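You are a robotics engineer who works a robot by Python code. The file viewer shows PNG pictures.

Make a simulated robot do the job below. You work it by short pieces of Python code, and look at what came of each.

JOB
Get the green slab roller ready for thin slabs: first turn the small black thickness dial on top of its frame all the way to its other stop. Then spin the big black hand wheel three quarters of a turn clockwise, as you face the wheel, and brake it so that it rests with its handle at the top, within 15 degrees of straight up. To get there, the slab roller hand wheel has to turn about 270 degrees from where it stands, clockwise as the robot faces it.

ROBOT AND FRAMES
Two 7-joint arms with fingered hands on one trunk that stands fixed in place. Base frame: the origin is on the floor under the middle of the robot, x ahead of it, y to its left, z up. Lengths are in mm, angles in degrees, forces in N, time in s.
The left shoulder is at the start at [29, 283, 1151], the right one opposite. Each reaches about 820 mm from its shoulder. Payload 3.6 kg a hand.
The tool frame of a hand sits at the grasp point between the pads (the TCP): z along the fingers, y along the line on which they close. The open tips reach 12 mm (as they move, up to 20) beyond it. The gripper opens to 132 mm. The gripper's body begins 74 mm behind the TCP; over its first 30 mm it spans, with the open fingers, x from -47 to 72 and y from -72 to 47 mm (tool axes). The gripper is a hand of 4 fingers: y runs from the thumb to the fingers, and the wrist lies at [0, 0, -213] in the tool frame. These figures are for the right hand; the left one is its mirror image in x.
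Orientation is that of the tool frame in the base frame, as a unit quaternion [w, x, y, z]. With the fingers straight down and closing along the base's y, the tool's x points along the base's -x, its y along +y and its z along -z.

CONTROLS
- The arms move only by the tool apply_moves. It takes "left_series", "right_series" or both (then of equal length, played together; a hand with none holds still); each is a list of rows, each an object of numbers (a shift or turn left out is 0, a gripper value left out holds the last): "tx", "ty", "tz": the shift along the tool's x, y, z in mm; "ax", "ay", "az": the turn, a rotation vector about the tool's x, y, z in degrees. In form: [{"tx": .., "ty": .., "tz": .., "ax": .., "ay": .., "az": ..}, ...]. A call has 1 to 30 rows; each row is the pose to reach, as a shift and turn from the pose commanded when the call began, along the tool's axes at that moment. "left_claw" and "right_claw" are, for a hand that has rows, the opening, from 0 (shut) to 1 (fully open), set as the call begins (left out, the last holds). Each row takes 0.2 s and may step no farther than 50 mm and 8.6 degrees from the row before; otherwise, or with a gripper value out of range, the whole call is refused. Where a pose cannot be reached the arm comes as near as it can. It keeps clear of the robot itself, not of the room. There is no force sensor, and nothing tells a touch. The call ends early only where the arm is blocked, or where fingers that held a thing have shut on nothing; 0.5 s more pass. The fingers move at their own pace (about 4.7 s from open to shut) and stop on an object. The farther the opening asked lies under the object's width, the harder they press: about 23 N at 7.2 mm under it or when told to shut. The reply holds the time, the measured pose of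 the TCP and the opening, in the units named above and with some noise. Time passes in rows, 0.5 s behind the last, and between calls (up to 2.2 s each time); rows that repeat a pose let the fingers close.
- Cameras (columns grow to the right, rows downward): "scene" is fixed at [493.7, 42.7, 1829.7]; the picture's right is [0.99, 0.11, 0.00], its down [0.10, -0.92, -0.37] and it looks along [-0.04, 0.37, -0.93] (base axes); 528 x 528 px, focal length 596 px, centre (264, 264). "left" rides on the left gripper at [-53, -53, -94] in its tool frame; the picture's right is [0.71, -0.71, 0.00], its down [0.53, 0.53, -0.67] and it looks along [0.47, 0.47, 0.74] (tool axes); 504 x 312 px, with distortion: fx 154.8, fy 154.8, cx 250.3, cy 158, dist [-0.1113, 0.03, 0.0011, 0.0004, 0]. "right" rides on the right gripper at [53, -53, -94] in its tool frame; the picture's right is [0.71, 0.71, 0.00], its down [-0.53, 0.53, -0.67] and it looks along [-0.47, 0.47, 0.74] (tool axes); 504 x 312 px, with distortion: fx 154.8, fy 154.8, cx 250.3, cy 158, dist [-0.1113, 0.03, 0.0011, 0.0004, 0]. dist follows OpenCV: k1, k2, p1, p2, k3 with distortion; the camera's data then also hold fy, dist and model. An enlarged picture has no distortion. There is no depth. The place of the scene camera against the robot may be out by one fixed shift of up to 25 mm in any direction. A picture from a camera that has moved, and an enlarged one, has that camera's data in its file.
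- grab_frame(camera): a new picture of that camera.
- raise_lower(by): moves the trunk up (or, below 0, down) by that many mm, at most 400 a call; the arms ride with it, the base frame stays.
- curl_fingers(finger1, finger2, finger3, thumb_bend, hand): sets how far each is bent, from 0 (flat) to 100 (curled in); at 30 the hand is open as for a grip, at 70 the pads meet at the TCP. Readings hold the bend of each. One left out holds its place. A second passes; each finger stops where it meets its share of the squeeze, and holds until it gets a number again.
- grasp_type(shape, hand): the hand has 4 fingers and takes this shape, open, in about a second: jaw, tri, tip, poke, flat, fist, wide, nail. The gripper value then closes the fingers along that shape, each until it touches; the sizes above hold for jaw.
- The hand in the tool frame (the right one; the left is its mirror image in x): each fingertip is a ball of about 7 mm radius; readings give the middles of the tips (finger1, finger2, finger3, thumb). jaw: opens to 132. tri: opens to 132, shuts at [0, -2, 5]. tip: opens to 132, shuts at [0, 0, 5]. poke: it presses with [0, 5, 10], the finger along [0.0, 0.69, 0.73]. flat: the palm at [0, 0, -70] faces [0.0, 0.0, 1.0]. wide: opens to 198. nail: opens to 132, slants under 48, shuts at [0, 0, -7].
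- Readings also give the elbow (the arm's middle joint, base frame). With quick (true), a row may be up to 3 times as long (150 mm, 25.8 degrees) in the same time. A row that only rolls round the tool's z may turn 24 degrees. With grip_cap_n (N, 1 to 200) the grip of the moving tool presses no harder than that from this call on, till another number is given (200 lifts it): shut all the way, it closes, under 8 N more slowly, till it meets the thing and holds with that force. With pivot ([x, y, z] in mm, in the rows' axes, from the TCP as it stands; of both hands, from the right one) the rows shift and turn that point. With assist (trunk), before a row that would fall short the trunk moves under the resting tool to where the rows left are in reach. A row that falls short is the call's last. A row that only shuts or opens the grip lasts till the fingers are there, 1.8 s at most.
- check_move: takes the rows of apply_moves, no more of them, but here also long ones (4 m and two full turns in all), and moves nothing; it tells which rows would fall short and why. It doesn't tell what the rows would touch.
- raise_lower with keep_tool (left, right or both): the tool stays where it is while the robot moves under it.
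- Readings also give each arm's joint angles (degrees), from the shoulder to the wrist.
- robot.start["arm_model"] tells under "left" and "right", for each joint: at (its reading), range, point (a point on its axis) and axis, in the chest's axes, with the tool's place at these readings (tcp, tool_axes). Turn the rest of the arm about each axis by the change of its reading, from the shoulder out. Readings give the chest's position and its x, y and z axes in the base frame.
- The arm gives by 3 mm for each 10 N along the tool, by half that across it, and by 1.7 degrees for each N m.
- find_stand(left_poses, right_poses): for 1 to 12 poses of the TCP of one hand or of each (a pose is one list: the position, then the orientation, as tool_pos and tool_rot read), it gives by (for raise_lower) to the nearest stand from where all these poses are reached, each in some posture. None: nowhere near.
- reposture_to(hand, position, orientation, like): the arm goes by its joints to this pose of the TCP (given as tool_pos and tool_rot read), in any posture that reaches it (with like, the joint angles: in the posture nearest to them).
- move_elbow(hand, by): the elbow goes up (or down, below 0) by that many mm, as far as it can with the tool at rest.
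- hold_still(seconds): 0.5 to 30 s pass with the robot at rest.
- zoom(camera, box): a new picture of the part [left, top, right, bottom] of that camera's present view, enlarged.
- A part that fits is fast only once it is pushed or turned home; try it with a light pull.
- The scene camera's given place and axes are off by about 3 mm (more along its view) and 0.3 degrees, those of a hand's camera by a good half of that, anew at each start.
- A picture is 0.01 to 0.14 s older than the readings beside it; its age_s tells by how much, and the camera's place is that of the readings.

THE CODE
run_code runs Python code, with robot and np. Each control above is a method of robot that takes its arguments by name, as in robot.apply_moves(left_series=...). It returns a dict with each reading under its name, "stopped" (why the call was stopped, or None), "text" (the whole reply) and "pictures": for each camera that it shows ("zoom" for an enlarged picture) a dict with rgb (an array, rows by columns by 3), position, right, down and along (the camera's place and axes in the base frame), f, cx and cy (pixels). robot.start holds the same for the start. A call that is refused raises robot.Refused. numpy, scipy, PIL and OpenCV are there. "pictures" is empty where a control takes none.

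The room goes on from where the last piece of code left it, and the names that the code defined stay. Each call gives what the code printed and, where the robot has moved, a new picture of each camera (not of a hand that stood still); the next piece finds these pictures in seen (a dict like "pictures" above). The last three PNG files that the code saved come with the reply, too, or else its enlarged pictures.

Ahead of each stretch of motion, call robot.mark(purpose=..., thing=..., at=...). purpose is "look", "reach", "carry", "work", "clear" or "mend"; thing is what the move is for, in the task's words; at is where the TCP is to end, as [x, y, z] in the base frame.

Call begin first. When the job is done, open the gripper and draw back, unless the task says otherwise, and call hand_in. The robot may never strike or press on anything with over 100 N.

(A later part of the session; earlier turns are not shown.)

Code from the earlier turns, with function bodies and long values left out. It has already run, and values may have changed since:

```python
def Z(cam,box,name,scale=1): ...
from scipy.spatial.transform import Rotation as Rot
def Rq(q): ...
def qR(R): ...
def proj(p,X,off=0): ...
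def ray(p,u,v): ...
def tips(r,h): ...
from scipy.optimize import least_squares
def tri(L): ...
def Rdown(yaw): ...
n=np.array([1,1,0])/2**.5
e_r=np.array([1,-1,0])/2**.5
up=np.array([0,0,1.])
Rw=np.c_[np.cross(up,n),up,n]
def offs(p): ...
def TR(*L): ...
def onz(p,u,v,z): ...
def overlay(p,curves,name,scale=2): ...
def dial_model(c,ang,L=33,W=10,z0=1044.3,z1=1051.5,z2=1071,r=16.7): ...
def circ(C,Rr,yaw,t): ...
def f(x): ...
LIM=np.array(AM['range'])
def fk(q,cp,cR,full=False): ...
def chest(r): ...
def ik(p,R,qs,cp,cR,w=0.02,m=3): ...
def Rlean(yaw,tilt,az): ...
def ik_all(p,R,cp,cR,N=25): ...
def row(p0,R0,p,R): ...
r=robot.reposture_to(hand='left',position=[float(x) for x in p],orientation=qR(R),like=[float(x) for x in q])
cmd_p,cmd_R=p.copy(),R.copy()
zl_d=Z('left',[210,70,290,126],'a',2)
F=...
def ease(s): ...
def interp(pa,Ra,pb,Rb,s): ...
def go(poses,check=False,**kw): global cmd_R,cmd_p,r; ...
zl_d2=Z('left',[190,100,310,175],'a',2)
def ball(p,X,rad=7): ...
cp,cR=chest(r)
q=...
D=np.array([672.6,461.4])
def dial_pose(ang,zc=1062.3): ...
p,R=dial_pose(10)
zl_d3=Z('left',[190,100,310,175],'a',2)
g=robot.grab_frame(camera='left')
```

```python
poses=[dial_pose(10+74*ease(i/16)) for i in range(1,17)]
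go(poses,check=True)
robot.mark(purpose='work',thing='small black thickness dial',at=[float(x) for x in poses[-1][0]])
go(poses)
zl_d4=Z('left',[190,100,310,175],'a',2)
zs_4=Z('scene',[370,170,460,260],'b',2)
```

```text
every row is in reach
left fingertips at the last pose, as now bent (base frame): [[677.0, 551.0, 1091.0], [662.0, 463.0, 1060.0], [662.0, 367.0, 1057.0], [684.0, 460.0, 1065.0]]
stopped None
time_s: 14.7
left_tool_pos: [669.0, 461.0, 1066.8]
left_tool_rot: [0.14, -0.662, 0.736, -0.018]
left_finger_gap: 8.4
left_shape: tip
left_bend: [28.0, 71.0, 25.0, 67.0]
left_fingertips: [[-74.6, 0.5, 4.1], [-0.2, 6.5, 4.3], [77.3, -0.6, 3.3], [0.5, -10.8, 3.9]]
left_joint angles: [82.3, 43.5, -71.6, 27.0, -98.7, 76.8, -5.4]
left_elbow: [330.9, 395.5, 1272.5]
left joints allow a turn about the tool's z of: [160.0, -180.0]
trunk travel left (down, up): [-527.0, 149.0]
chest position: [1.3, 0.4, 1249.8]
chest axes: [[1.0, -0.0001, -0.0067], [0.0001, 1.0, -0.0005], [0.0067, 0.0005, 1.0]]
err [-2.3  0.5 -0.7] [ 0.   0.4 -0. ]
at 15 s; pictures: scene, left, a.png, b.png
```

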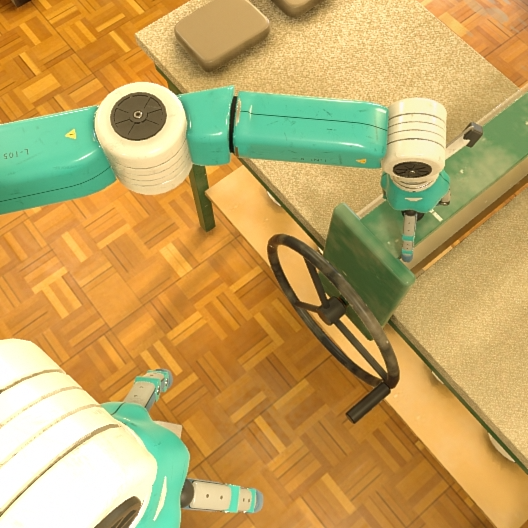

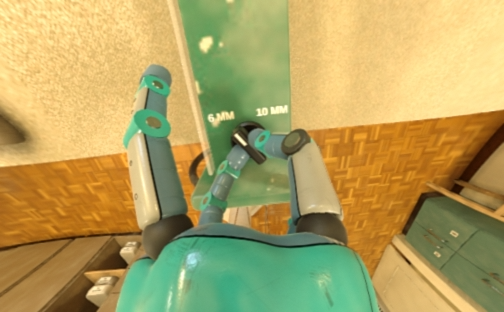

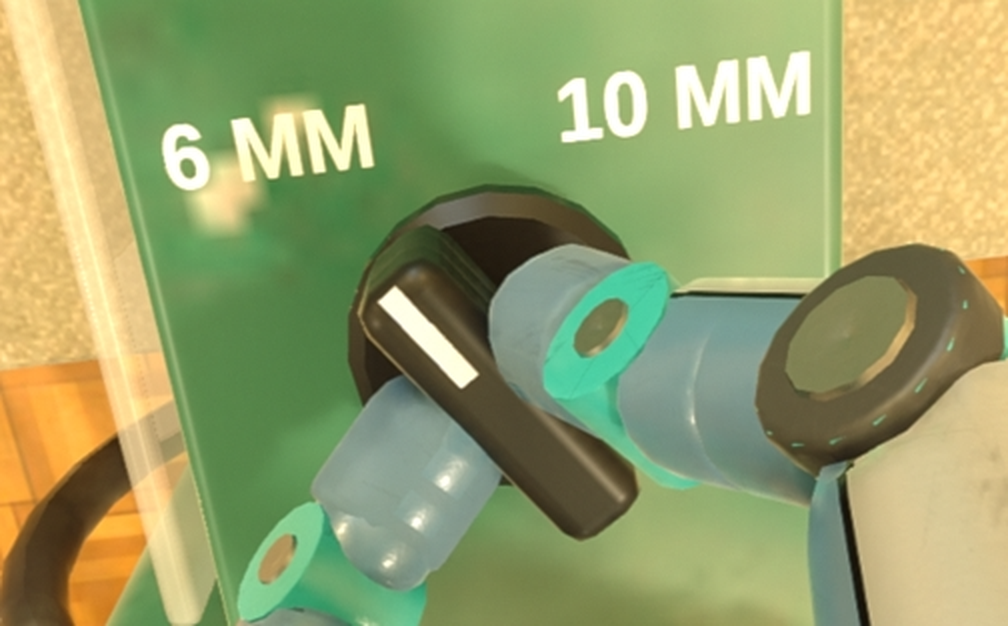

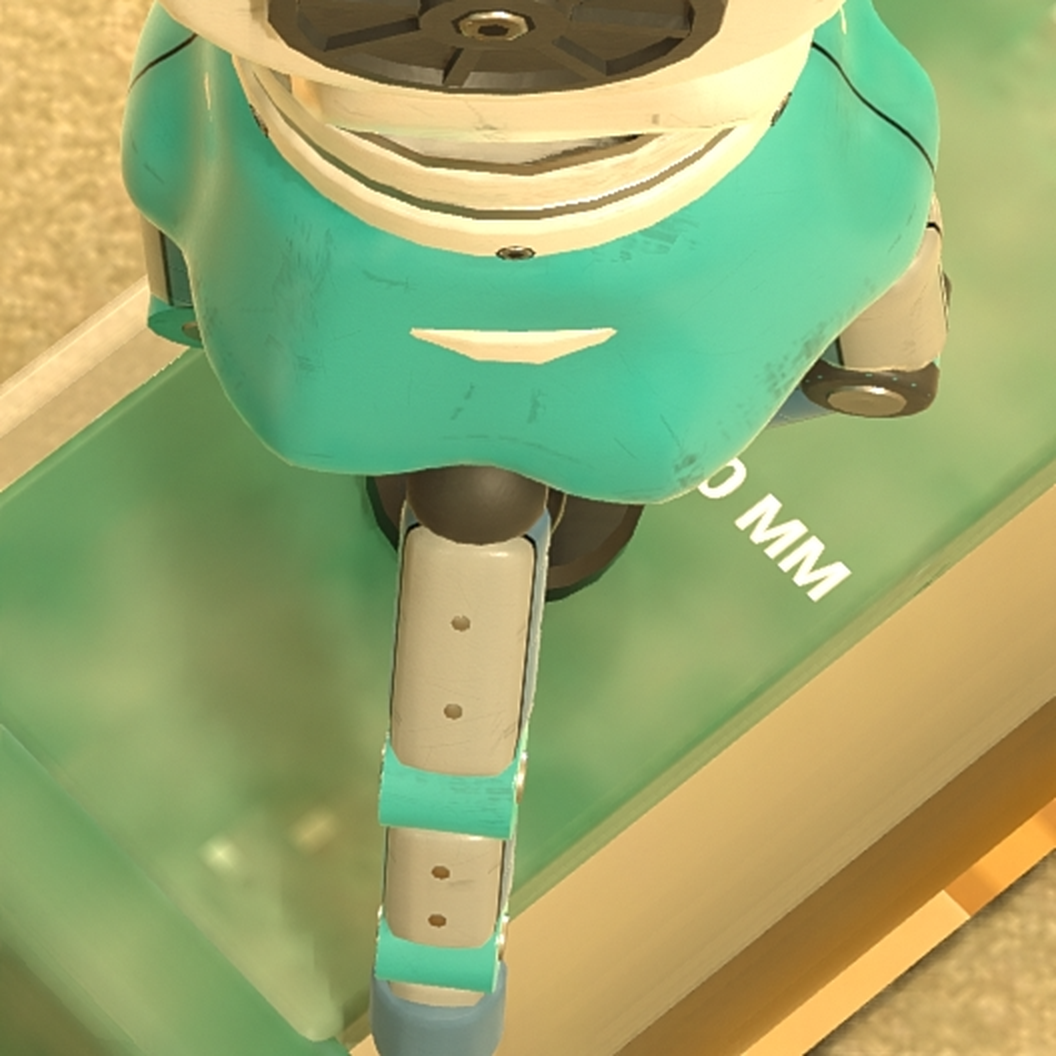

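```python
import cv2
def mark_angle(p,seed,z=1069.5):
    g=p['rgb'].astype(int).min(2); m=(g>170).astype(np.uint8)
    nn_,lab=cv2.connectedComponents(m); l=lab[int(seed[1]),int(seed[0])]
    vs,us=np.nonzero(lab==l); P=np.array([onz(p,u+.5,v+.5,z)[:2] for u,v in zip(us,vs)])
    c=P.mean(0); w,V=np.linalg.eigh(np.cov((P-c).T)); d=V[:,1]*np.sign(V[:,1]@(c-D))
    return round(float(np.degrees(np.arctan2(d[1],d[0]))),1),c.round(1),len(us)
print(mark_angle(zl_d,(205,165)),mark_angle(zl_d2,(205,159)),mark_angle(zl_d3,(204,170)),mark_angle(zl_d4,(214,168)))
print(tips(r,'left').round(1))
a=onz(zl_d4,160/2,190/2,1042.5);b=onz(zl_d4,811/2,113/2,1042.5);print(np.degrees(np.arctan2(*(b-a)[[1,0]])))
a=onz(zl_d4,838/2,250/2,1042.5);b=onz(zl_d4,843/2,2/2,1042.5);print(np.degrees(np.arctan2(*(b-a)[[1,0]])))
for ang in range(10,91,10):
    p,R=dial_pose(ang); print(ang,(p+R@[75,0,4]).round(1))
```

```text
(10.0, array([682.6, 463.1]), 541) (10.0, array([682.8, 463.4]), 622) (9.8, array([682.4, 463.1]), 606) (79.9, array([671.7, 471.6]), 687)
[[ 675.7  534.8 1076.4]
 [ 663.7  462.7 1061.3]
 [ 663.8  385.7 1049.7]
 [ 680.3  459.8 1065.3]]
-44.85223761092873
44.17023756807117
10 [ 600.9  448.8 1044.3]
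20 [ 604.2  436.3 1044.3]
30 [ 609.7  424.6 1044.5]
40 [ 617.1  413.9 1045. ]
50 [ 626.3  404.8 1045.7]
60 [ 636.9  397.3 1046.7]
70 [ 648.5  391.8 1047.9]
80 [ 661.   388.4 1049.3]
90 [ 673.8  387.2 1051. ]
at 15 s; pictures: none, as the robot has not moved
```

```python
poses=[dial_pose(a) for a in (87,90)]
robot.mark(purpose='work',thing='small black thickness dial',at=[float(x) for x in poses[-1][0]])
go(poses)
zl_d5=Z('left',[190,100,310,175],'a',2)
try: print(mark_angle(zl_d5,(219,164)))
except Exception as e: print(e)
```

```text
stopped None
time_s: 15.5
left_tool_pos: [669.0, 461.1, 1067.0]
left_tool_rot: [0.142, -0.7, 0.7, -0.02]
left_finger_gap: 8.4
left_shape: tip
left_bend: [28.0, 70.0, 25.0, 67.0]
left_fingertips: [[-74.6, 0.5, 4.1], [-0.2, 6.5, 4.3], [77.3, -0.6, 3.3], [0.5, -10.8, 3.9]]
left_joint angles: [82.5, 43.0, -71.8, 26.2, -99.1, 77.1, 0.6]
left_elbow: [333.7, 393.7, 1272.9]
left joints allow a turn about the tool's z of: [170.0, -170.0]
trunk travel left (down, up): [-527.0, 149.0]
chest position: [2.9, -1.0, 1248.5]
chest axes: [[1.0, -0.0001, -0.007], [0.0001, 1.0, 0.0001], [0.007, -0.0001, 1.0]]
err [-2.3  0.6 -0.5] [0.2 0.5 0.1]
(79.8, array([672.8, 472. ]), 700)
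at 15 s; pictures: scene, left, a.png
```

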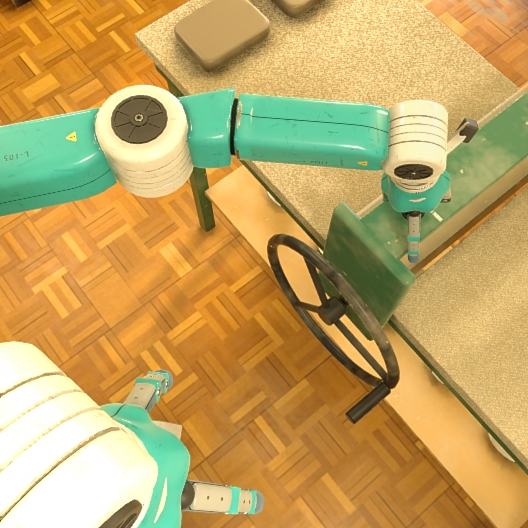

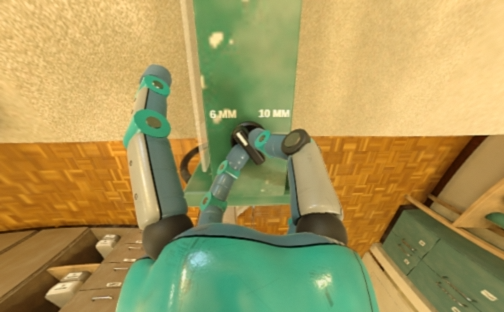

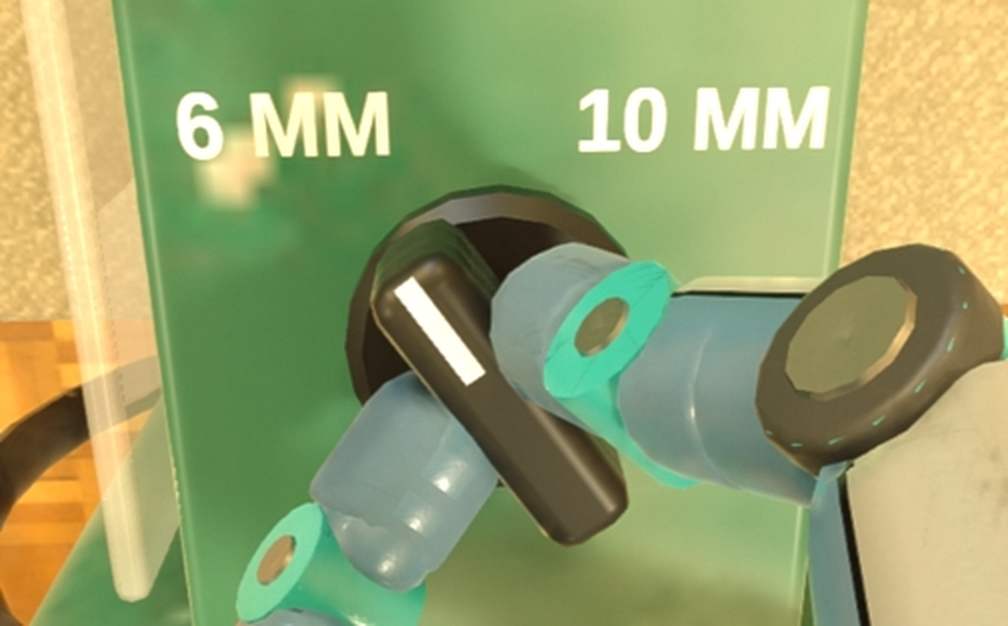

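```python
cp,cR=chest(r)
HE=np.array([627.5,191,805.]); WR=160.
def Rwheel(roll): return Rot.from_rotvec(n*np.radians(roll)).as_matrix()@Rw
def crank(a,roll0,depth=30):
    C=HE-WR*e_r+depth*n; t=np.radians(a)
    return C+WR*(np.cos(t)*e_r-np.sin(t)*up),Rwheel(roll0+a)
def track(poses,q,cp,cR,every=3):
    for i,(p,R) in enumerate(poses):
        q,e=ik(p,R,q,cp,cR,w=0.05)
        if every and (i%every==0 or i==len(poses)-1): print(i,p.round(0),q.round(0),round(e,1),'elbow',fk(q,cp,cR,True)[2][3].round(0))
    return q
qn=np.array(r['left_joint angles'])
for roll0 in (-90,-135,180):
  for dz in (300,):
    print('roll',roll0,'rot',np.degrees(Rot.from_matrix(Rwheel(roll0)@cmd_R.T).magnitude()).round(0))
    p1=cmd_p+[-20,-5,70]; p2=HE-60*n+[0,0,dz]
    path=[interp(cmd_p,cmd_R,p1,cmd_R,s) for s in (.5,1)]+[interp(p1,cmd_R,p2,Rwheel(roll0),s) for s in np.linspace(0,1,21)[1:]]
    q=track(path,qn,cp,cR,4)
    cp2=cp+[15,0,-dz]; cR2=Rot.from_euler('y',5,degrees=True).as_matrix()
    print(' crank'); q=track([crank(0,roll0,d) for d in (-60,-30,0)]+[crank(a,roll0) for a in range(0,271,10)],q,cp2,cR2)
```

```text
roll -90 rot 86.0
0 [ 661.  458. 1102.] [ 84.  49. -72.  36. -99.  81.   5.] 0.0 elbow [ 322.  415. 1288.]
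4 [ 641.  409. 1133.] [  87.   55.  -76.   64. -109.   85.   22.] 0.0 elbow [ 306.  440. 1309.]
8 [ 628.  348. 1126.] [  89.   51.  -83.   79. -122.   91.   34.] 0.0 elbow [ 319.  418. 1310.]
12 [ 615.  287. 1120.] [  91.   42.  -90.   85. -132.   99.   41.] 0.0 elbow [ 339.  371. 1305.]
16 [ 602.  225. 1113.] [  93.   30.  -99.   84. -140.  108.   43.] 0.0 elbow [ 353.  308. 1292.]
20 [ 588.  164. 1107.] [  97.   15. -112.   78. -141.  112.   44.] 0.0 elbow [ 352.  231. 1285.]
21 [ 585.  149. 1105.] [  99.   11. -116.   76. -139.  112.   45.] 0.0 elbow [ 348.  208. 1285.]
 crank
0 [585. 149. 805.] [ 107.   11. -121.   81. -133.  112.   50.] 0.0 elbow [ 361.  198. 1001.]
3 [649. 212. 805.] [ 105.   17. -125.   74. -138.  100.   46.] 0.0 elbow [368. 234. 998.]
6 [634. 227. 725.] [  98.   12. -134.   69. -135.   98.   25.] 0.0 elbow [367. 219. 949.]
9 [592. 269. 666.] [  94.   11. -142.   75. -133.   98.    8.] 0.0 elbow [365. 226. 924.]
12 [536. 325. 645.] [  91.   18. -144.   89. -138.  105.  -12.] 0.0 elbow [369. 267. 919.]
15 [479. 382. 666.] [  92.   30. -144.  107. -144.  112.  -36.] 8.0 elbow [367. 329. 942.]
18 [438. 423. 725.] [  99.   46. -144.  124. -151.  112.  -70.] 32.9 elbow [ 344.  399. 1007.]
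21 [422. 438. 805.] [ 111.   65. -144.  138. -161.  112. -114.] 35.4 elbow [ 285.  465. 1072.]
24 [438. 423. 885.] [ 125.   65. -144.  141. -152.  112. -149.] 19.5 elbow [ 266.  448. 1130.]
27 [479. 382. 944.] [ 135.   48. -144.  136. -134.  110. -169.] 25.3 elbow [ 283.  357. 1176.]
30 [536. 325. 965.] [ 137.   26. -144.  131. -119.  109. -169.] 122.2 elbow [ 300.  238. 1172.]
roll -135 rot 73.0
0 [ 661.  458. 1102.] [ 84.  49. -72.  36. -99.  81.   5.] 0.0 elbow [ 322.  415. 1288.]
4 [ 641.  409. 1133.] [  85.   58.  -74.   68. -109.   82.   29.] 0.0 elbow [ 297.  454. 1306.]
8 [ 628.  348. 1126.] [  86.   55.  -79.   85. -125.   86.   50.] 0.0 elbow [ 305.  442. 1303.]
12 [ 615.  287. 1120.] [  87.   46.  -85.   92. -139.   97.   65.] 0.0 elbow [ 329.  400. 1292.]
16 [ 602.  225. 1113.] [  88.   34.  -92.   90. -150.  108.   74.] 0.0 elbow [ 350.  336. 1274.]
20 [ 588.  164. 1107.] [  97.   16. -111.   80. -143.  112.   87.] 0.0 elbow [ 353.  237. 1285.]
21 [ 585.  149. 1105.] [  99.   11. -116.   76. -139.  112.   90.] 0.0 elbow [ 348.  208. 1285.]
 crank
0 [585. 149. 805.] [ 107.   11. -121.   81. -133.  112.   95.] 0.0 elbow [ 361.  198. 1001.]
3 [649. 212. 805.] [ 105.   17. -125.   74. -138.  100.   91.] 0.0 elbow [368. 234. 998.]
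6 [634. 227. 725.] [  98.   12. -134.   69. -135.   98.   70.] 0.0 elbow [367. 219. 949.]
9 [592. 269. 666.] [  94.   11. -142.   75. -133.   98.   53.] 0.0 elbow [365. 226. 924.]
12 [536. 325. 645.] [  91.   18. -144.   89. -138.  105.   33.] 0.0 elbow [369. 267. 919.]
15 [479. 382. 666.] [  92.   30. -144.  107. -144.  112.    9.] 8.0 elbow [367. 329. 942.]
18 [438. 423. 725.] [  99.   46. -144.  124. -151.  112.  -25.] 32.9 elbow [ 344.  399. 1007.]
21 [422. 438. 805.] [ 111.   65. -144.  138. -161.  112.  -69.] 35.4 elbow [ 285.  465. 1072.]
24 [438. 423. 885.] [ 125.   65. -144.  141. -152.  112. -104.] 19.5 elbow [ 266.  448. 1130.]
27 [479. 382. 944.] [ 136.   55. -143.  136. -139.  108. -135.] 0.0 elbow [ 266.  390. 1177.]
30 [536. 325. 965.] [ 139.   42. -141.  121. -128.   99. -168.] 0.0 elbow [ 279.  319. 1193.]
roll 180 rot 83.0
0 [ 661.  458. 1102.] [ 84.  49. -72.  36. -99.  81.   5.] 0.0 elbow [ 322.  415. 1288.]
4 [ 641.  409. 1133.] [  83.   60.  -72.   71. -108.   79.   35.] 0.0 elbow [ 289.  466. 1303.]
8 [ 628.  348. 1126.] [  82.   59.  -75.   91. -127.   81.   65.] 0.0 elbow [ 291.  465. 1294.]
12 [ 615.  287. 1120.] [  81.   50.  -79.   99. -146.   93.   88.] 0.0 elbow [ 316.  428. 1274.]
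16 [ 602.  225. 1113.] [  81.   37.  -85.   95. -160.  108.  103.] 0.0 elbow [ 343.  362. 1246.]
20 [ 588.  164. 1107.] [  96.   17. -111.   82. -145.  112.  130.] 0.0 elbow [ 354.  242. 1284.]
21 [ 585.  149. 1105.] [  99.   11. -116.   76. -139.  112.  135.] 0.0 elbow [ 348.  208. 1285.]
 crank
0 [585. 149. 805.] [ 107.   11. -121.   81. -133.  112.  140.] 0.0 elbow [ 361.  198. 1001.]
3 [649. 212. 805.] [ 105.   17. -125.   74. -138.  100.  136.] 0.0 elbow [368. 234. 998.]
6 [634. 227. 725.] [  98.   12. -134.   69. -135.   98.  115.] 0.0 elbow [367. 219. 949.]
9 [592. 269. 666.] [  94.   11. -142.   75. -133.   98.   98.] 0.0 elbow [365. 226. 924.]
12 [536. 325. 645.] [  91.   18. -144.   89. -138.  105.   78.] 0.0 elbow [369. 267. 919.]
15 [479. 382. 666.] [  92.   30. -144.  107. -144.  112.   54.] 8.0 elbow [367. 329. 942.]
18 [438. 423. 725.] [  99.   46. -144.  124. -151.  112.   20.] 32.9 elbow [ 344.  399. 1007.]
21 [422. 438. 805.] [ 111.   65. -144.  138. -161.  112.  -24.] 35.4 elbow [ 285.  465. 1072.]
24 [438. 423. 885.] [ 125.   65. -144.  141. -152.  112.  -59.] 19.5 elbow [ 266.  448. 1130.]
27 [479. 382. 944.] [ 136.   55. -143.  136. -139.  108.  -90.] 0.0 elbow [ 266.  390. 1177.]
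30 [536. 325. 965.] [ 139.   42. -141.  121. -128.   99. -123.] 0.0 elbow [ 279.  319. 1193.]
at 15 s; pictures: none, as the robot has not moved
```

```python
for dz,pitch in ((300,5),(240,4)):
  cp2=cp+[15,0,-dz]; cR2=Rot.from_euler('y',pitch,degrees=True).as_matrix()
  for seed in ([40,0,-30,75,-140,70,100],[40,0,-30,75,40,-70,100],[40,0,-30,75,140,70,100],[40,0,-30,75,-40,-70,100]):
    for roll0 in (0,90,180,-90):
        p,R=crank(0,roll0); q,e=ik(p,R,np.array(seed,float),cp2,cR2)
        if e<1: print(dz,seed[4],roll0,q.round(0),fk(q,cp2,cR2,True)[2][3].round(0))
```

```text
300 -140 0 [ 45. -20.   4.  73. -95. -63.  67.] [231. 147. 733.]
300 -140 180 [  92.   24. -103.   74. -161.  109.  122.] [371. 281. 945.]
300 -140 -90 [  92.   24. -103.   74. -161.  109.   32.] [371. 281. 945.]
300 40 0 [  70.   22.  -68.   74.  -21. -108.   95.] [346. 305. 840.]
300 40 90 [  87.   25.  -95.   74.   10. -110.   26.] [369. 292. 923.]
300 40 180 [ 45. -20.   4.  73.  85.  63.  67.] [231. 147. 733.]
300 40 -90 [ 56.  12. -43.  73. -48. -98. 169.] [308. 277. 771.]
300 140 90 [ 49.   0. -24.  73. 113.  85. 161.] [274. 232. 737.]
300 140 180 [ 52.   7. -34.  73. 123.  92.  75.] [293. 259. 753.]
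300 140 -90 [ 63.  18. -56.  74. 146. 104.  -3.] [330. 297. 806.]
300 -40 0 [ 52.   7. -34.  73. -57. -92.  75.] [293. 259. 753.]
300 -40 90 [  63.   18.  -56.   74.  -34. -104.   -3.] [330. 297. 806.]
300 -40 -90 [ 49.   0. -24.  73. -67. -85. 161.] [274. 232. 737.]
240 -140 0 [  42.  -20.    5.   64. -101.  -62.   79.] [224. 151. 785.]
240 -140 180 [  86.   18. -108.   65. -161.  105.  126.] [366. 262. 967.]
240 -140 -90 [  86.   18. -108.   65. -161.  105.   36.] [366. 262. 967.]
240 40 0 [  65.   18.  -71.   65.  -22. -104.  102.] [334. 290. 875.]
240 40 90 [  80.   19.  -97.   66.    7. -107.   29.] [360. 277. 941.]
240 40 180 [ 42. -20.   5.  64.  79.  62.  79.] [224. 151. 785.]
240 40 -90 [ 43.  -7. -16.  64. -80. -76. 169.] [248. 205. 781.]
240 140 90 [ 43.  -7. -16.  64. 100.  76. 169.] [247. 204. 780.]
240 140 180 [ 49.   5. -37.  65. 122.  90.  84.] [281. 254. 801.]
240 140 -90 [ 57.  13. -56.  65. 141.  99.   3.] [312. 281. 837.]
240 -40 0 [ 49.   5. -37.  65. -58. -90.  84.] [281. 253. 802.]
240 -40 90 [ 57.  13. -56.  65. -39. -99.   3.] [312. 281. 837.]
240 -40 180 [ 42. -20.   5.  64.  79.  62.  79.] [224. 151. 785.]
240 -40 -90 [ 43.  -7. -16.  64. -80. -76. 169.] [247. 204. 780.]
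at 15 s; pictures: none, as the robot has not moved
```

```python
for dz,pitch in ((300,5),(240,4)):
  cp2=cp+[15,0,-dz]; cR2=Rot.from_euler('y',pitch,degrees=True).as_matrix()
  for roll0 in (-60,):
    p,R=crank(0,roll0,-60); q,e=ik(p,R,np.array([50,7,-35,75,-57,-92,135.]),cp2,cR2)
    print('dz',dz,roll0); track([crank(0,roll0,d) for d in (-60,-30,0)]+[crank(a,roll0) for a in range(0,271,10)]+[crank(270,roll0,d) for d in (0,-30,-60)],q,cp2,cR2)
R1=cmd_R; p1=cmd_p-80*cmd_R[:,2]
qa,e=ik(p1,R1,qn,cp,cR); print(qa.round(0))
p,R=crank(0,-60,-60); p=p+[0,0,280]; qb,e=ik(p,R,np.array([45,5,-35,75,-57,-92,135.]),cp,cR); print(qb.round(0),e)
for s_ in np.linspace(0,1,11):
    a,B,pts=fk(qa+(qb-qa)*s_,cp,cR,True); print(a.round(0),B[:,2].round(2),pts[3].round(0),pts[5].round(0))
for roll0 in (-45,-60,-90):
    P=[list(crank(a,roll0)[0])+qR(crank(a,roll0)[1]) for a in range(0,271,30)]+[list(crank(a,roll0,-60)[0])+qR(crank(a,roll0)[1]) for a in (0,270)]
    print(robot.find_stand(left_poses=P)['text'])
```

```text
dz 300 -60
0 [585. 149. 805.] [  49.    0.  -40.   80.  -63. -102.  131.] 0.0 elbow [272. 227. 736.]
3 [649. 212. 805.] [ 52.   7. -34.  73. -57. -92. 135.] 0.0 elbow [292. 258. 753.]
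6 [634. 227. 725.] [ 47.   9. -41.  69. -56. -92. 116.] 0.0 elbow [273. 276. 731.]
9 [592. 269. 666.] [ 39.  17. -48.  75. -54. -94.  94.] 0.0 elbow [242. 324. 708.]
12 [536. 325. 645.] [ 32.  29. -54.  90. -50. -99.  67.] 0.0 elbow [205. 394. 704.]
15 [479. 382. 666.] [  28.   44.  -59.  107.  -46. -106.   40.] 0.0 elbow [176. 468. 734.]
18 [438. 423. 725.] [  27.   59.  -59.  125.  -40. -112.    9.] 0.0 elbow [159. 525. 788.]
21 [422. 438. 805.] [  22.   63.  -43.  138.  -36. -112.  -33.] 0.0 elbow [137. 544. 806.]
24 [438. 423. 885.] [  17.   23.   -8.  141.  -48.  -89. -112.] 3.2 elbow [136. 392. 670.]
27 [479. 382. 944.] [  36.   27.  -15.  135.  -46. -104. -144.] 0.0 elbow [233. 395. 725.]
30 [536. 325. 965.] [  50.   28.  -25.  121.  -44. -110. -167.] 0.0 elbow [293. 375. 777.]
33 [472. 262. 965.] [  47.   18.  -34.  127.  -61. -112. -169.] 28.4 elbow [281. 325. 744.]
dz 240 -60
0 [585. 149. 805.] [ 45.  -1. -43.  72. -64. -99. 140.] 0.0 elbow [256. 225. 782.]
3 [649. 212. 805.] [ 49.   5. -37.  65. -58. -89. 144.] 0.0 elbow [281. 253. 801.]
6 [634. 227. 725.] [ 45.   6. -43.  56. -57. -88. 127.] 0.0 elbow [266. 259. 786.]
9 [592. 269. 666.] [ 38.  12. -50.  61. -56. -90. 104.] 0.0 elbow [236. 299. 761.]
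12 [536. 325. 645.] [ 29.  23. -55.  76. -53. -94.  77.] 0.0 elbow [197. 368. 750.]
15 [479. 382. 666.] [  24.   38.  -60.   95.  -49. -101.   47.] 0.0 elbow [165. 446. 771.]
18 [438. 423. 725.] [  24.   54.  -64.  115.  -43. -109.   17.] 0.0 elbow [153. 509. 824.]
21 [422. 438. 805.] [  23.   63.  -56.  130.  -39. -112.  -22.] 0.0 elbow [142. 540. 863.]
24 [438. 423. 885.] [  24.   58.  -40.  138.  -37. -112.  -71.] 0.0 elbow [154. 528. 850.]
27 [479. 382. 944.] [  34.   44.  -32.  133.  -39. -112. -120.] 0.0 elbow [214. 469. 823.]
30 [536. 325. 965.] [  46.   34.  -36.  120.  -41. -112. -152.] 0.0 elbow [275. 409. 835.]
33 [472. 262. 965.] [  40.   15.  -36.  126.  -64. -112. -169.] 1.8 elbow [251. 320. 775.]
[ 87.  52. -71.  42. -99.  85.   8.]
[ 45.  -2. -40.  73. -63. -99. 136.] 0.0014780845794984392
[ 652.  447. 1144.] [ 0.24  0.17 -0.96] [ 316.  424. 1309.] [ 602.  411. 1348.]
[ 710.  347. 1112.] [ 0.46 -0.05 -0.89] [ 327.  405. 1281.] [ 612.  358. 1301.]
[ 744.  243. 1101.] [ 0.62 -0.3  -0.73] [ 335.  387. 1251.] [ 613.  306. 1256.]
[ 756.  148. 1109.] [ 0.71 -0.51 -0.49] [ 338.  368. 1220.] [ 606.  256. 1213.]
[ 753.   77. 1133.] [ 0.76 -0.62 -0.2 ] [ 338.  348. 1190.] [ 591.  208. 1176.]
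[ 741.   37. 1163.] [ 0.8  -0.59  0.09] [ 333.  328. 1159.] [ 570.  163. 1144.]
[ 725.   30. 1187.] [ 0.84 -0.43  0.32] [ 324.  307. 1130.] [ 545.  121. 1119.]
[ 706.   49. 1194.] [ 0.88 -0.16  0.44] [ 311.  286. 1103.] [ 518.   83. 1101.]
[ 680.   84. 1178.] [0.9  0.16 0.42] [ 295.  265. 1079.] [ 489.   50. 1089.]
[ 641.  121. 1139.] [0.85 0.47 0.26] [ 277.  243. 1057.] [ 461.   21. 1084.]
[ 585.  149. 1085.] [0.71 0.71 0.  ] [ 256.  221. 1039.] [ 435.   -2. 1085.]
by: None
by: None
by: None
at 15 s; pictures: scene
```

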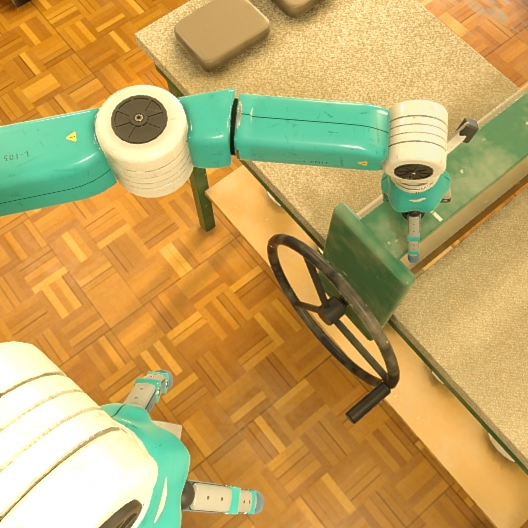

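```python
def chest_at(dz): return cp+[0.037*dz,0,-dz],Rot.from_euler('y',0.42+0.012*dz,degrees=True).as_matrix()
def ik_margin(p,R,qs,cp,cR):
    def f(q):
        a,B=fk(q,cp,cR); m=np.minimum(q-LIM[:,0],LIM[:,1]-q)
        return np.r_[a-p,np.degrees(Rot.from_matrix(B@R.T).as_rotvec())*4,0.01*(q-qs),0.1*np.maximum(0,25-m)]
    s=least_squares(f,qs); return s.x,np.linalg.norm(s.fun[:6])
for dz in (150,190,230):
    c2,R2=chest_at(dz); q=np.array([45,5,-35,65,-57,-90,140.]); print('dz',dz)
    for a,d in [(0,-50)]+[(a,42) for a in range(0,271,30)]+[(270,-40)]:
        p,R=crank(a,-60,d); q,e=ik_margin(p,R,q,c2,R2); print(a,d,q.round(0),round(e,1),fk(q,c2,R2,True)[2][3].round(0))
```

```text
dz 150
0 -50 [ 43.  -6. -41.  49. -66. -91. 158.] 0.1 [239. 200. 874.]
0 42 [ 50.  -4. -29.  34. -71. -78. 164.] 0.1 [270. 206. 902.]
30 42 [ 55.  -6. -63.  12. -41. -75. 156.] 12.1 [271. 183. 913.]
60 42 [ 50.  -3. -88.  12. -21. -77. 136.] 11.2 [251. 204. 883.]
90 42 [ 44.  13. -92.  38. -21. -90. 108.] 0.0 [245. 297. 866.]
120 42 [ 24.  28. -63.  68. -51. -92.  62.] 0.0 [166. 396. 840.]
150 42 [ 12.  39. -51.  92. -56. -91.  21.] 0.0 [101. 456. 849.]
180 42 [  5.  45. -40. 111. -55. -90. -23.] 0.0 [ 70. 486. 865.]
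210 42 [  7.  41. -31. 122. -52. -90. -70.] 0.0 [ 81. 473. 857.]
240 42 [  16.   30.  -26.  122.  -53.  -90. -116.] 0.0 [136. 419. 838.]
270 42 [  29.   21.  -28.  110.  -55.  -92. -149.] 0.0 [200. 364. 847.]
270 -40 [  23.    9.  -32.  117.  -69.  -94. -156.] 0.0 [166. 307. 817.]
dz 190
0 -50 [ 43.  -4. -40.  60. -66. -93. 150.] 0.0 [242. 213. 831.]
0 42 [ 48.  -1. -30.  49. -67. -80. 154.] 0.0 [267. 226. 851.]
30 42 [ 51.   0. -50.  31. -52. -82. 144.] 0.0 [275. 221. 860.]
60 42 [ 43.   5. -56.  36. -52. -83. 120.] 0.0 [248. 257. 828.]
90 42 [ 33.  19. -62.  57. -49. -90.  89.] 0.0 [210. 340. 805.]
120 42 [ 20.  31. -54.  80. -56. -90.  52.] 0.0 [145. 412. 797.]
150 42 [ 10.  40. -45. 101. -57. -90.  13.] 0.0 [ 91. 466. 813.]
180 42 [  4.  45. -35. 119. -54. -90. -30.] 0.0 [ 66. 489. 827.]
210 42 [  8.  39. -25. 128. -50. -90. -79.] 0.0 [ 85. 467. 812.]
240 42 [  19.   26.  -21.  126.  -52.  -90. -126.] 0.0 [150. 404. 795.]
270 42 [  33.   23.  -27.  113.  -52.  -96. -154.] 0.0 [223. 369. 823.]
270 -40 [  28.    9.  -31.  121.  -68.  -97. -163.] 0.1 [191. 303. 788.]
dz 230
0 -50 [ 43.  -3. -38.  68. -67. -94. 142.] 0.0 [245. 217. 791.]
0 42 [ 49.   3. -32.  59. -62. -84. 147.] 0.0 [275. 243. 813.]
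30 42 [ 46.   3. -38.  48. -62. -83. 130.] 0.0 [262. 245. 800.]
60 42 [ 37.   8. -44.  54. -61. -84. 106.] 0.0 [230. 283. 771.]
90 42 [ 27.  20. -49.  70. -58. -88.  77.] 0.0 [185. 353. 752.]
120 42 [ 17.  32. -48.  90. -57. -90.  43.] 0.0 [132. 423. 757.]
150 42 [  8.  41. -40. 110. -56. -90.   5.] 0.0 [ 84. 472. 775.]
180 42 [  4.  44. -29. 125. -52. -90. -38.] 0.0 [ 64. 488. 786.]
210 42 [  9.  36. -19. 133. -48. -90. -89.] 0.0 [ 97. 454. 765.]
240 42 [  23.   22.  -15.  129.  -51.  -90. -135.] 0.0 [171. 383. 755.]
270 42 [  39.   25.  -26.  116.  -49. -100. -158.] 0.1 [247. 374. 804.]
270 -40 [  34.   10.  -29.  123.  -66. -101. -170.] 0.1 [220. 299. 764.]
at 15 s; pictures: none, as the robot has not moved
```

```python
DZ=210; ROLL0=-60
def clear_pts(p,R):
    P=np.array([p+R@np.array(v) for v in ([96,0,-9],[-96,0,-9],[75,0,5],[-75,0,5],[0,75,5],[0,-75,5],[0,0,5],[-60,-60,-94])])
    rel=P-np.r_[D,0]; a=rel@n; b=rel@e_r; z=P[:,2]
    def box(a0,a1,b0,b1,z1): return np.sqrt(np.maximum(0,np.maximum(a0-a,a-a1))**2+np.maximum(0,np.maximum(b0-b,b-b1))**2+np.maximum(0,z-z1)**2).min()-8
    return round(box(-90,600,-78,78,1044)),round(box(-17,17,-17,17,1070)),round(box(-150,-120,-172,172,977))
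for p1 in (cmd_p+[-25,-15,90],cmd_p+[-50,-35,110]):
    qa,e=ik(p1,cmd_R,qn,cp,cR); print(qa.round(0))
    p,R=crank(0,ROLL0,-60); p=p+[0,0,DZ]; qb,e=ik(p,R,np.array([43,-2,-40,65,-66,-93,146.]),cp,cR); print(qb.round(0),e)
    for s_ in np.linspace(0,1,16):
        a,B,pts=fk(qa+(qb-qa)*s_,cp,cR,True); print(a.round(0),B[:,2].round(2),clear_pts(a,B),round(np.linalg.norm(np.cross(a-p1,(p-p1)/np.linalg.norm(p-p1)))))
```

```text
[ 88.  53. -71.  45. -99.  87.   9.]
[ 42.  -5. -41.  62. -66. -95. 147.] 0.000882721160955575
[ 646.  445. 1157.] [ 0.24  0.17 -0.96] (83, 75, 155) 0
[ 687.  384. 1130.] [ 0.38  0.03 -0.92] (45, 48, 114) 52
[ 718.  319. 1110.] [ 0.5  -0.12 -0.86] (39, 39, 85) 96
[ 740.  254. 1098.] [ 0.6  -0.28 -0.75] (37, 99, 73) 131
[ 752.  193. 1093.] [ 0.67 -0.42 -0.62] (93, 146, 55) 159
[ 758.  140. 1096.] [ 0.72 -0.52 -0.45] (108, 178, 67) 182
[ 758.   97. 1104.] [ 0.77 -0.58 -0.27] (135, 222, 95) 200
[ 754.   67. 1115.] [ 0.8  -0.59 -0.09] (176, 268, 96) 213
[ 748.   50. 1126.] [ 0.84 -0.53  0.08] (219, 313, 123) 220
[ 739.   46. 1132.] [ 0.88 -0.42  0.22] (259, 342, 159) 219
[ 728.   54. 1133.] [ 0.91 -0.26  0.31] (236, 307, 189) 208
[ 713.   69. 1125.] [ 0.93 -0.07  0.35] (193, 272, 159) 186
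[ 693.   90. 1108.] [0.93 0.14 0.33] (157, 248, 108) 153
[ 666.  113. 1082.] [0.9  0.35 0.26] (147, 242, 75) 110
[ 630.  133. 1050.] [0.83 0.54 0.14] (160, 253, 83) 58
[ 585.  149. 1015.] [0.71 0.71 0.  ] (181, 264, 120) 0
[ 89.  59. -70.  58. -98.  90.  17.]
[ 42.  -5. -41.  62. -66. -95. 147.] 0.000882721160955575
[ 621.  425. 1177.] [ 0.24  0.17 -0.96] (105, 103, 170) 0
[ 661.  362. 1151.] [ 0.37  0.01 -0.93] (76, 68, 134) 48
[ 691.  295. 1132.] [ 0.48 -0.16 -0.86] (58, 59, 110) 89
[ 712.  230. 1122.] [ 0.56 -0.34 -0.76] (48, 116, 100) 123
[ 725.  169. 1119.] [ 0.62 -0.49 -0.61] (103, 167, 73) 153
[ 731.  117. 1123.] [ 0.67 -0.6  -0.44] (128, 199, 89) 179
[ 733.   76. 1133.] [ 0.71 -0.66 -0.25] (155, 240, 120) 202
[ 732.   49. 1144.] [ 0.75 -0.66 -0.06] (193, 285, 125) 220
[ 730.   36. 1154.] [ 0.8  -0.59  0.11] (234, 328, 150) 230
[ 726.   35. 1160.] [ 0.85 -0.47  0.25] (271, 356, 181) 231
[ 719.   46. 1157.] [ 0.89 -0.3   0.34] (250, 319, 209) 220
[ 708.   65. 1145.] [ 0.92 -0.1   0.38] (204, 280, 175) 197
[ 691.   88. 1123.] [0.93 0.12 0.35] (163, 251, 120) 162
[ 666.  112. 1092.] [0.9  0.34 0.27] (148, 243, 79) 116
[ 631.  133. 1055.] [0.83 0.54 0.15] (160, 253, 83) 61
[ 585.  149. 1015.] [0.71 0.71 0.  ] (181, 264, 120) 0
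at 15 s; pictures: none, as the robot has not moved
```

```python
from scipy.optimize import minimize
pl=cmd_p+[-8,-5,45]; ql,e=ik(pl,cmd_R,qn,cp,cR)
def seg(qa,qb,N=9): return [fk(qa+(qb-qa)*s,cp,cR) for s in np.linspace(0,1,N)]
def cost(qm):
    S=seg(ql,qm,6)+seg(qm,qb)[1:]; P=np.array([s[0] for s in S])
    L=np.linalg.norm(np.diff(P,axis=0),axis=1).sum()
    A=sum(np.degrees(Rot.from_matrix(S[i+1][1]@S[i][1].T).magnitude()) for i in range(len(S)-1))
    c=sum(max(0,55-min(clear_pts(*s)))**2 for s in S[1:])
    return L+1.0*A+0.2*c+0.5*(np.linalg.norm(qm-ql)+np.linalg.norm(qb-qm))+max(0,40-qm[5])**2+0.05*(qm[2]+70)**2
res=minimize(cost,ql+(qb-ql)*.3,method='Powell',options=dict(maxfev=1200)); qm=res.x; print(qm.round(0),res.fun,cost(ql+(qb-ql)*.2))
for a,B in seg(ql,qm,6)+seg(qm,qb)[1:]: print(a.round(0),B[:,2].round(2),clear_pts(a,B))
```

```text
[ 92.  46. -66.  33. -73.  66.  38.] 1105.8471040581255 3674.706180220447
[ 663.  455. 1112.] [ 0.24  0.17 -0.96] (38, 30, 120)
[ 680.  426. 1128.] [ 0.31  0.06 -0.95] (48, 48, 123)
[ 695.  396. 1148.] [ 0.38 -0.05 -0.92] (64, 55, 135)
[ 709.  368. 1171.] [ 0.45 -0.16 -0.88] (88, 67, 155)
[ 720.  340. 1198.] [ 0.51 -0.26 -0.82] (107, 84, 184)
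[ 730.  314. 1227.] [ 0.56 -0.36 -0.75] (123, 111, 204)
[ 772.  233. 1196.] [ 0.69 -0.46 -0.56] (112, 163, 141)
[ 792.  162. 1175.] [ 0.78 -0.53 -0.34] (132, 186, 133)
[ 793.  109. 1162.] [ 0.85 -0.51 -0.09] (167, 251, 120)
[ 780.   81. 1151.] [ 0.91 -0.4   0.12] (230, 323, 141)
[ 755.   79. 1135.] [ 0.95 -0.18  0.26] (215, 282, 183)
[ 716.   97. 1107.] [0.95 0.12 0.28] (155, 243, 107)
[ 661.  124. 1065.] [0.88 0.43 0.19] (147, 242, 67)
[ 585.  149. 1015.] [0.71 0.71 0.  ] (181, 264, 120)
at 15 s; pictures: none, as the robot has not moved
```

```python
def Rmid(d,roll):
    d=np.array(d,float);d/=np.linalg.norm(d); z=cmd_R[:,2]; ax=np.cross(z,d); an=np.arccos(z@d)
    return Rot.from_rotvec(d*np.radians(roll)).as_matrix()@Rot.from_rotvec(ax/np.linalg.norm(ax)*an).as_matrix()@cmd_R
best=[]
for pm in ([600,260,1150],[560,300,1130],[620,220,1130],[580,200,1100],[540,240,1100],[620,300,1160]):
  for d in ([.55,-.4,-.73],[.5,-.2,-.84],[.65,-.55,-.5],[.7,-.2,-.68],[.8,-.4,-.4],[.7,.2,-.68]):
    for roll in (0,-30):
        Rm=Rmid(d,roll); path=[interp(pl,cmd_R,np.array(pm,float),Rm,s) for s in (.25,.5,.75,1)]
        qm=track(path,ql,cp,cR,0); S=[(pl,cmd_R)]+path+seg(qm,qb)[1:]; P=np.array([s[0] for s in S])
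        L=np.linalg.norm(np.diff(P,axis=0),axis=1).sum(); A=sum(np.degrees(Rot.from_matrix(S[i+1][1]@S[i][1].T).magnitude()) for i in range(len(S)-1))
        best.append((round(L+A),round(L),round(A),min(min(clear_pts(*s)) for s in S[1:5]),min(min(clear_pts(*s)) for s in S[5:]),pm,d,roll,qm.round(0)))
best.sort(key=lambda x:x[0])
for b in best[:14]: print(b)
for a,B in seg(best[0][-1],qb): print(a.round(0),B[:,2].round(2),clear_pts(a,B))
```

```text
(810, 544, 266, 33, 53, [620, 300, 1160], [0.65, -0.55, -0.5], -30, array([ 57.,  72., -48.,  91., -79.,  37.,  44.]))
(827, 544, 283, 39, 54, [620, 300, 1160], [0.65, -0.55, -0.5], 0, array([ 57.,  71., -47.,  91., -79.,  38.,  14.]))
(840, 565, 275, 36, 59, [620, 300, 1160], [0.8, -0.4, -0.4], -30, array([  51.,   72.,  -44.,  102., -117.,   31.,   71.]))
(844, 579, 265, 27, 51, [560, 300, 1130], [0.65, -0.55, -0.5], -30, array([ 51.,  82., -51., 106., -83.,  27.,  51.]))
(860, 578, 282, 33, 53, [560, 300, 1130], [0.65, -0.55, -0.5], 0, array([ 51.,  81., -51., 106., -83.,  27.,  22.]))
(864, 598, 266, 36, 59, [600, 260, 1150], [0.65, -0.55, -0.5], -30, array([ 57.,  72., -50., 100., -91.,  34.,  58.]))
(866, 590, 276, 32, 54, [560, 300, 1130], [0.8, -0.4, -0.4], -30, array([  37.,   77.,  -37.,  116., -129.,   31.,   82.]))
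(869, 577, 291, 35, 63, [620, 300, 1160], [0.8, -0.4, -0.4], 0, array([  55.,   74.,  -50.,  102., -117.,   28.,   44.]))
(881, 599, 282, 38, 61, [600, 260, 1150], [0.65, -0.55, -0.5], 0, array([ 58.,  72., -51., 100., -90.,  34.,  28.]))
(884, 622, 263, 41, 62, [620, 300, 1160], [0.55, -0.4, -0.73], -30, array([ 69.,  68., -54.,  87., -87.,  56.,  56.]))
(892, 625, 267, 28, 66, [620, 220, 1130], [0.65, -0.55, -0.5], -30, array([  58.,   63.,  -51.,   96., -100.,   35.,   64.]))
(897, 622, 275, 43, 64, [620, 300, 1160], [0.55, -0.4, -0.73], 0, array([ 69.,  69., -55.,  87., -87.,  56.,  26.]))
(901, 609, 292, 29, 59, [560, 300, 1130], [0.8, -0.4, -0.4], 0, array([  42.,   79.,  -44.,  116., -132.,   28.,   58.]))
(908, 630, 278, 38, 65, [600, 260, 1150], [0.8, -0.4, -0.4], -30, array([  48.,   68.,  -41.,  109., -130.,   37.,   82.]))
[ 620.  304. 1158.] [ 0.66 -0.55 -0.51] (41, 84, 106)
[ 657.  247. 1172.] [ 0.74 -0.63 -0.24] (68, 107, 97)
[ 685.  209. 1185.] [ 0.8  -0.6   0.02] (76, 138, 113)
[ 702.  188. 1190.] [ 0.85 -0.47  0.23] (109, 197, 105)
[ 710.  180. 1180.] [ 0.9  -0.26  0.36] (165, 221, 111)
[ 705.  179. 1154.] [0.92 0.01 0.39] (123, 176, 125)
[ 684.  177. 1113.] [0.91 0.27 0.32] (78, 168, 88)
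[ 645.  168. 1064.] [0.84 0.52 0.18] (118, 210, 53)
[ 585.  149. 1015.] [0.71 0.71 0.  ] (181, 264, 120)
at 15 s; pictures: none, as the robot has not moved
```

```python
pm=np.array([610,300,1172.]); Rm=Rmid([.65,-.55,-.5],-30)
B_=[cmd_p,cmd_p+[-8,-4,85],np.array([640,400,1180.]),pm]
def bez(B,s): return (1-s)**3*B[0]+3*s*(1-s)**2*B[1]+3*s*s*(1-s)*B[2]+s**3*B[3]
N=17; poses=[]
for i in range(1,N+1):
    s=ease(max(0,i-0.8)/(N-0.8)); so=np.clip((i-4)/(N-4),0,1); so=0.5*so+0.5*ease(so)
    poses.append((bez(B_,s),interp(cmd_p,cmd_R,pm,Rm,so)[1]))
prev=(cmd_p,cmd_R)
for p,R in poses:
    print(p.round(0),round(np.linalg.norm(p-prev[0])),round(np.degrees(Rot.from_matrix(R@prev[1].T).magnitude()),1),clear_pts(p,R)); prev=(p,R)
ck=robot.check_move(left_series=[row(cmd_p,cmd_R,p,R) for p,R in poses])['text']; print(ck)
if ck.startswith('every row'):
    robot.mark(purpose='clear',thing='small black thickness dial',at=[float(x) for x in pm])
    go(poses,left_claw=0.8)
    zs_5=Z('scene',[380,170,468,258],'a',2)
```

```text
[ 671.  460. 1068.] 0 0.0 (-7, -8, 89)
[ 671.  460. 1071.] 4 0.0 (-3, -8, 92)
[ 670.  459. 1080.] 9 0.0 (5, -3, 97)
[ 668.  458. 1092.] 12 0.0 (17, 9, 105)
[ 666.  454. 1105.] 14 3.0 (29, 23, 112)
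[ 663.  448. 1120.] 16 3.9 (41, 37, 120)
[ 659.  440. 1133.] 17 4.7 (53, 51, 127)
[ 654.  429. 1145.] 17 5.3 (63, 61, 133)
[ 648.  415. 1156.] 18 5.8 (73, 62, 139)
[ 642.  398. 1163.] 19 6.0 (83, 60, 144)
[ 636.  380. 1169.] 20 6.1 (84, 61, 148)
[ 629.  361. 1172.] 20 6.0 (81, 64, 151)
[ 623.  343. 1173.] 20 5.8 (75, 68, 149)
[ 618.  326. 1173.] 18 5.3 (68, 77, 139)
[ 614.  312. 1173.] 14 4.7 (62, 87, 129)
[ 611.  303. 1172.] 10 3.9 (59, 94, 123)
[ 610.  300. 1172.] 3 3.0 (58, 97, 119)
every row is in reach
left fingertips at the last pose, as now bent (base frame): [[611.0, 347.0, 1113.0], [607.0, 294.0, 1167.0], [615.0, 246.0, 1229.0], [620.0, 303.0, 1174.0]]
stopped None
time_s: 20.9
left_tool_pos: [609.4, 299.4, 1173.2]
left_tool_rot: [0.048, 0.715, -0.491, 0.495]
left_finger_gap: 104.6
left_shape: tip
left_bend: [7.0, 38.0, 9.0, 38.0]
left_fingertips: [[-94.2, 0.5, -7.6], [-0.1, 58.3, 5.3], [91.5, -0.4, -5.6], [-0.6, -60.5, 6.4]]
left_joint angles: [57.4, 73.7, -47.0, 94.2, -80.0, 37.6, 47.4]
left_elbow: [210.1, 541.3, 1249.7]
left joints allow a turn about the tool's z of: [220.0, -130.0]
trunk travel left (down, up): [-527.0, 149.0]
chest position: [3.1, -0.7, 1248.5]
chest axes: [[1.0, -0.0001, -0.0071], [0.0001, 1.0, -0.0001], [0.0071, 0.0001, 1.0]]
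err [-0.6 -0.6  1.2] [-0.1 -0.1  0.2]
at 21 s; pictures: scene, left, a.png
```

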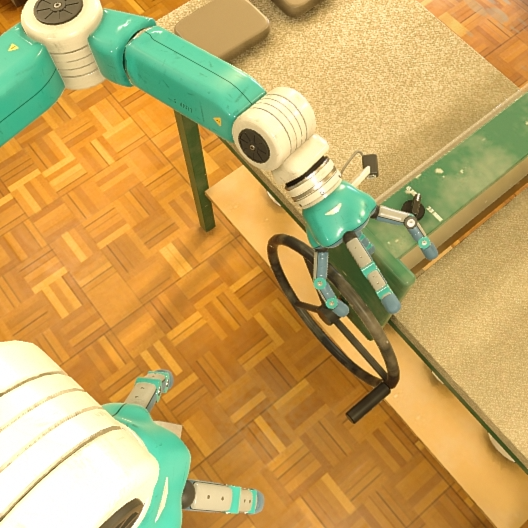

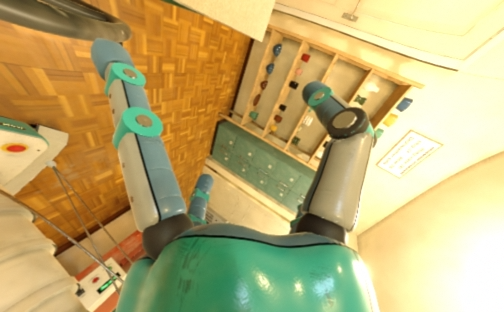

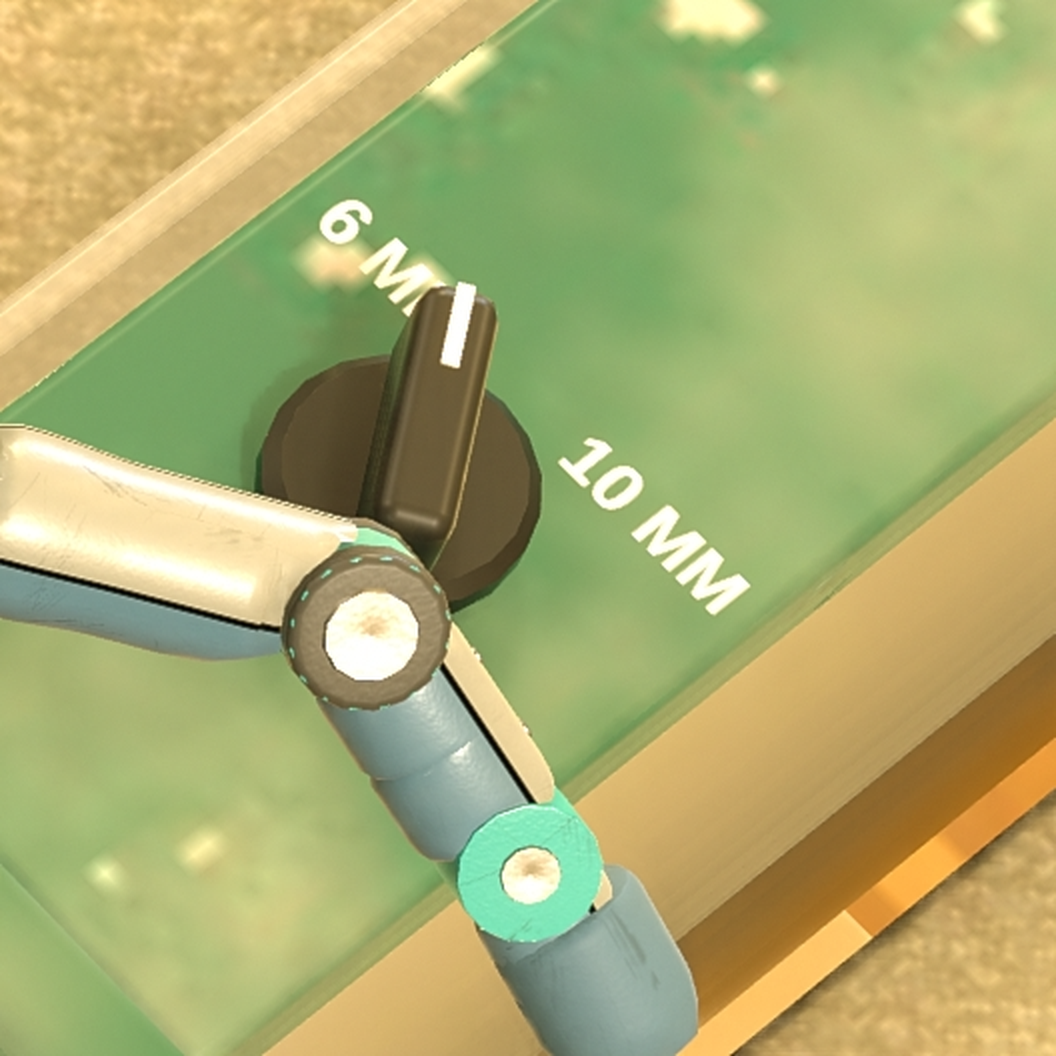

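```python
print(mark_angle(zs_5,(229,162),1071))
cp,cR=chest(r)
p,R=crank(0,ROLL0,-60); p=p+[0,0,DZ]; qb,e=ik(p,R,np.array([43,0,-42,65,-64,-95,146.]),cp,cR); print(qb.round(0),e)
print(min(min(clear_pts(a,B)) for a,B in seg(np.array(r['left_joint angles']),qb,30)))
robot.mark(purpose='reach',thing='handle of the big black hand wheel',at=[float(x) for x in crank(0,ROLL0,38)[0]])
r=robot.grasp_type(shape='jaw',hand='left')
r=robot.reposture_to(hand='left',position=[float(x) for x in p],orientation=qR(R),like=[float(x) for x in qb]); print(r['stopped'],r['left_tool_pos'],r['left_joint angles'])
if r['stopped'] is None and np.linalg.norm(np.array(r['left_tool_pos'])-p)<6:
    r=robot.raise_lower(by=-DZ); print(r['stopped'],r['text'])
    cmd_p,cmd_R=p-[0,0,DZ],R
```

```text
(80.2, array([671.7, 470.5]), 393)
[ 42.  -4. -43.  62. -64. -96. 147.] 0.0010807064564969113
49
None [584.9, 149.5, 1013.8] [41.8, -4.8, -40.8, 61.9, -65.6, -94.9, 146.9]
None time_s: 28.4
left_tool_pos: [585.1, 148.5, 805.0]
left_tool_rot: [0.561, -0.093, 0.7, 0.432]
left_finger_gap: 131.9
left_shape: jaw
left_bend: [30.0, 30.0, 30.0, 30.0]
left_fingertips: [[-74.0, 0.0, 5.0], [-0.5, 73.5, 6.0], [72.9, -0.2, 4.9], [-0.1, -72.5, 5.6]]
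left_joint angles: [43.4, -3.3, -40.8, 67.5, -67.2, -96.5, 144.3]
left_elbow: [249.6, 218.9, 806.4]
right_tool_pos: [416.4, 46.1, 1188.1]
right_tool_rot: [0.002, 0.0, 1.0, 0.0]
right_finger_gap: 131.9
right_shape: jaw
right_bend: [30.0, 30.0, 30.0, 30.0]
right_fingertips: [[71.6, 0.6, 5.0], [-0.3, 72.7, 5.5], [-71.7, -0.4, 5.0], [-0.5, -72.9, 5.9]]
right_joint angles: [137.0, 15.6, -73.1, 39.7, 121.4, -115.2, -27.4]
right_elbow: [275.4, -169.3, 1262.7]
trunk travel left (down, up): [-317.0, 359.0]
chest position: [18.3, -0.7, 1040.7]
chest axes: [[0.9965, 0.0, -0.0839], [0.0, 1.0, 0.0], [0.0839, 0.0, 0.9965]]
at 28 s; pictures: scene, right, left
```

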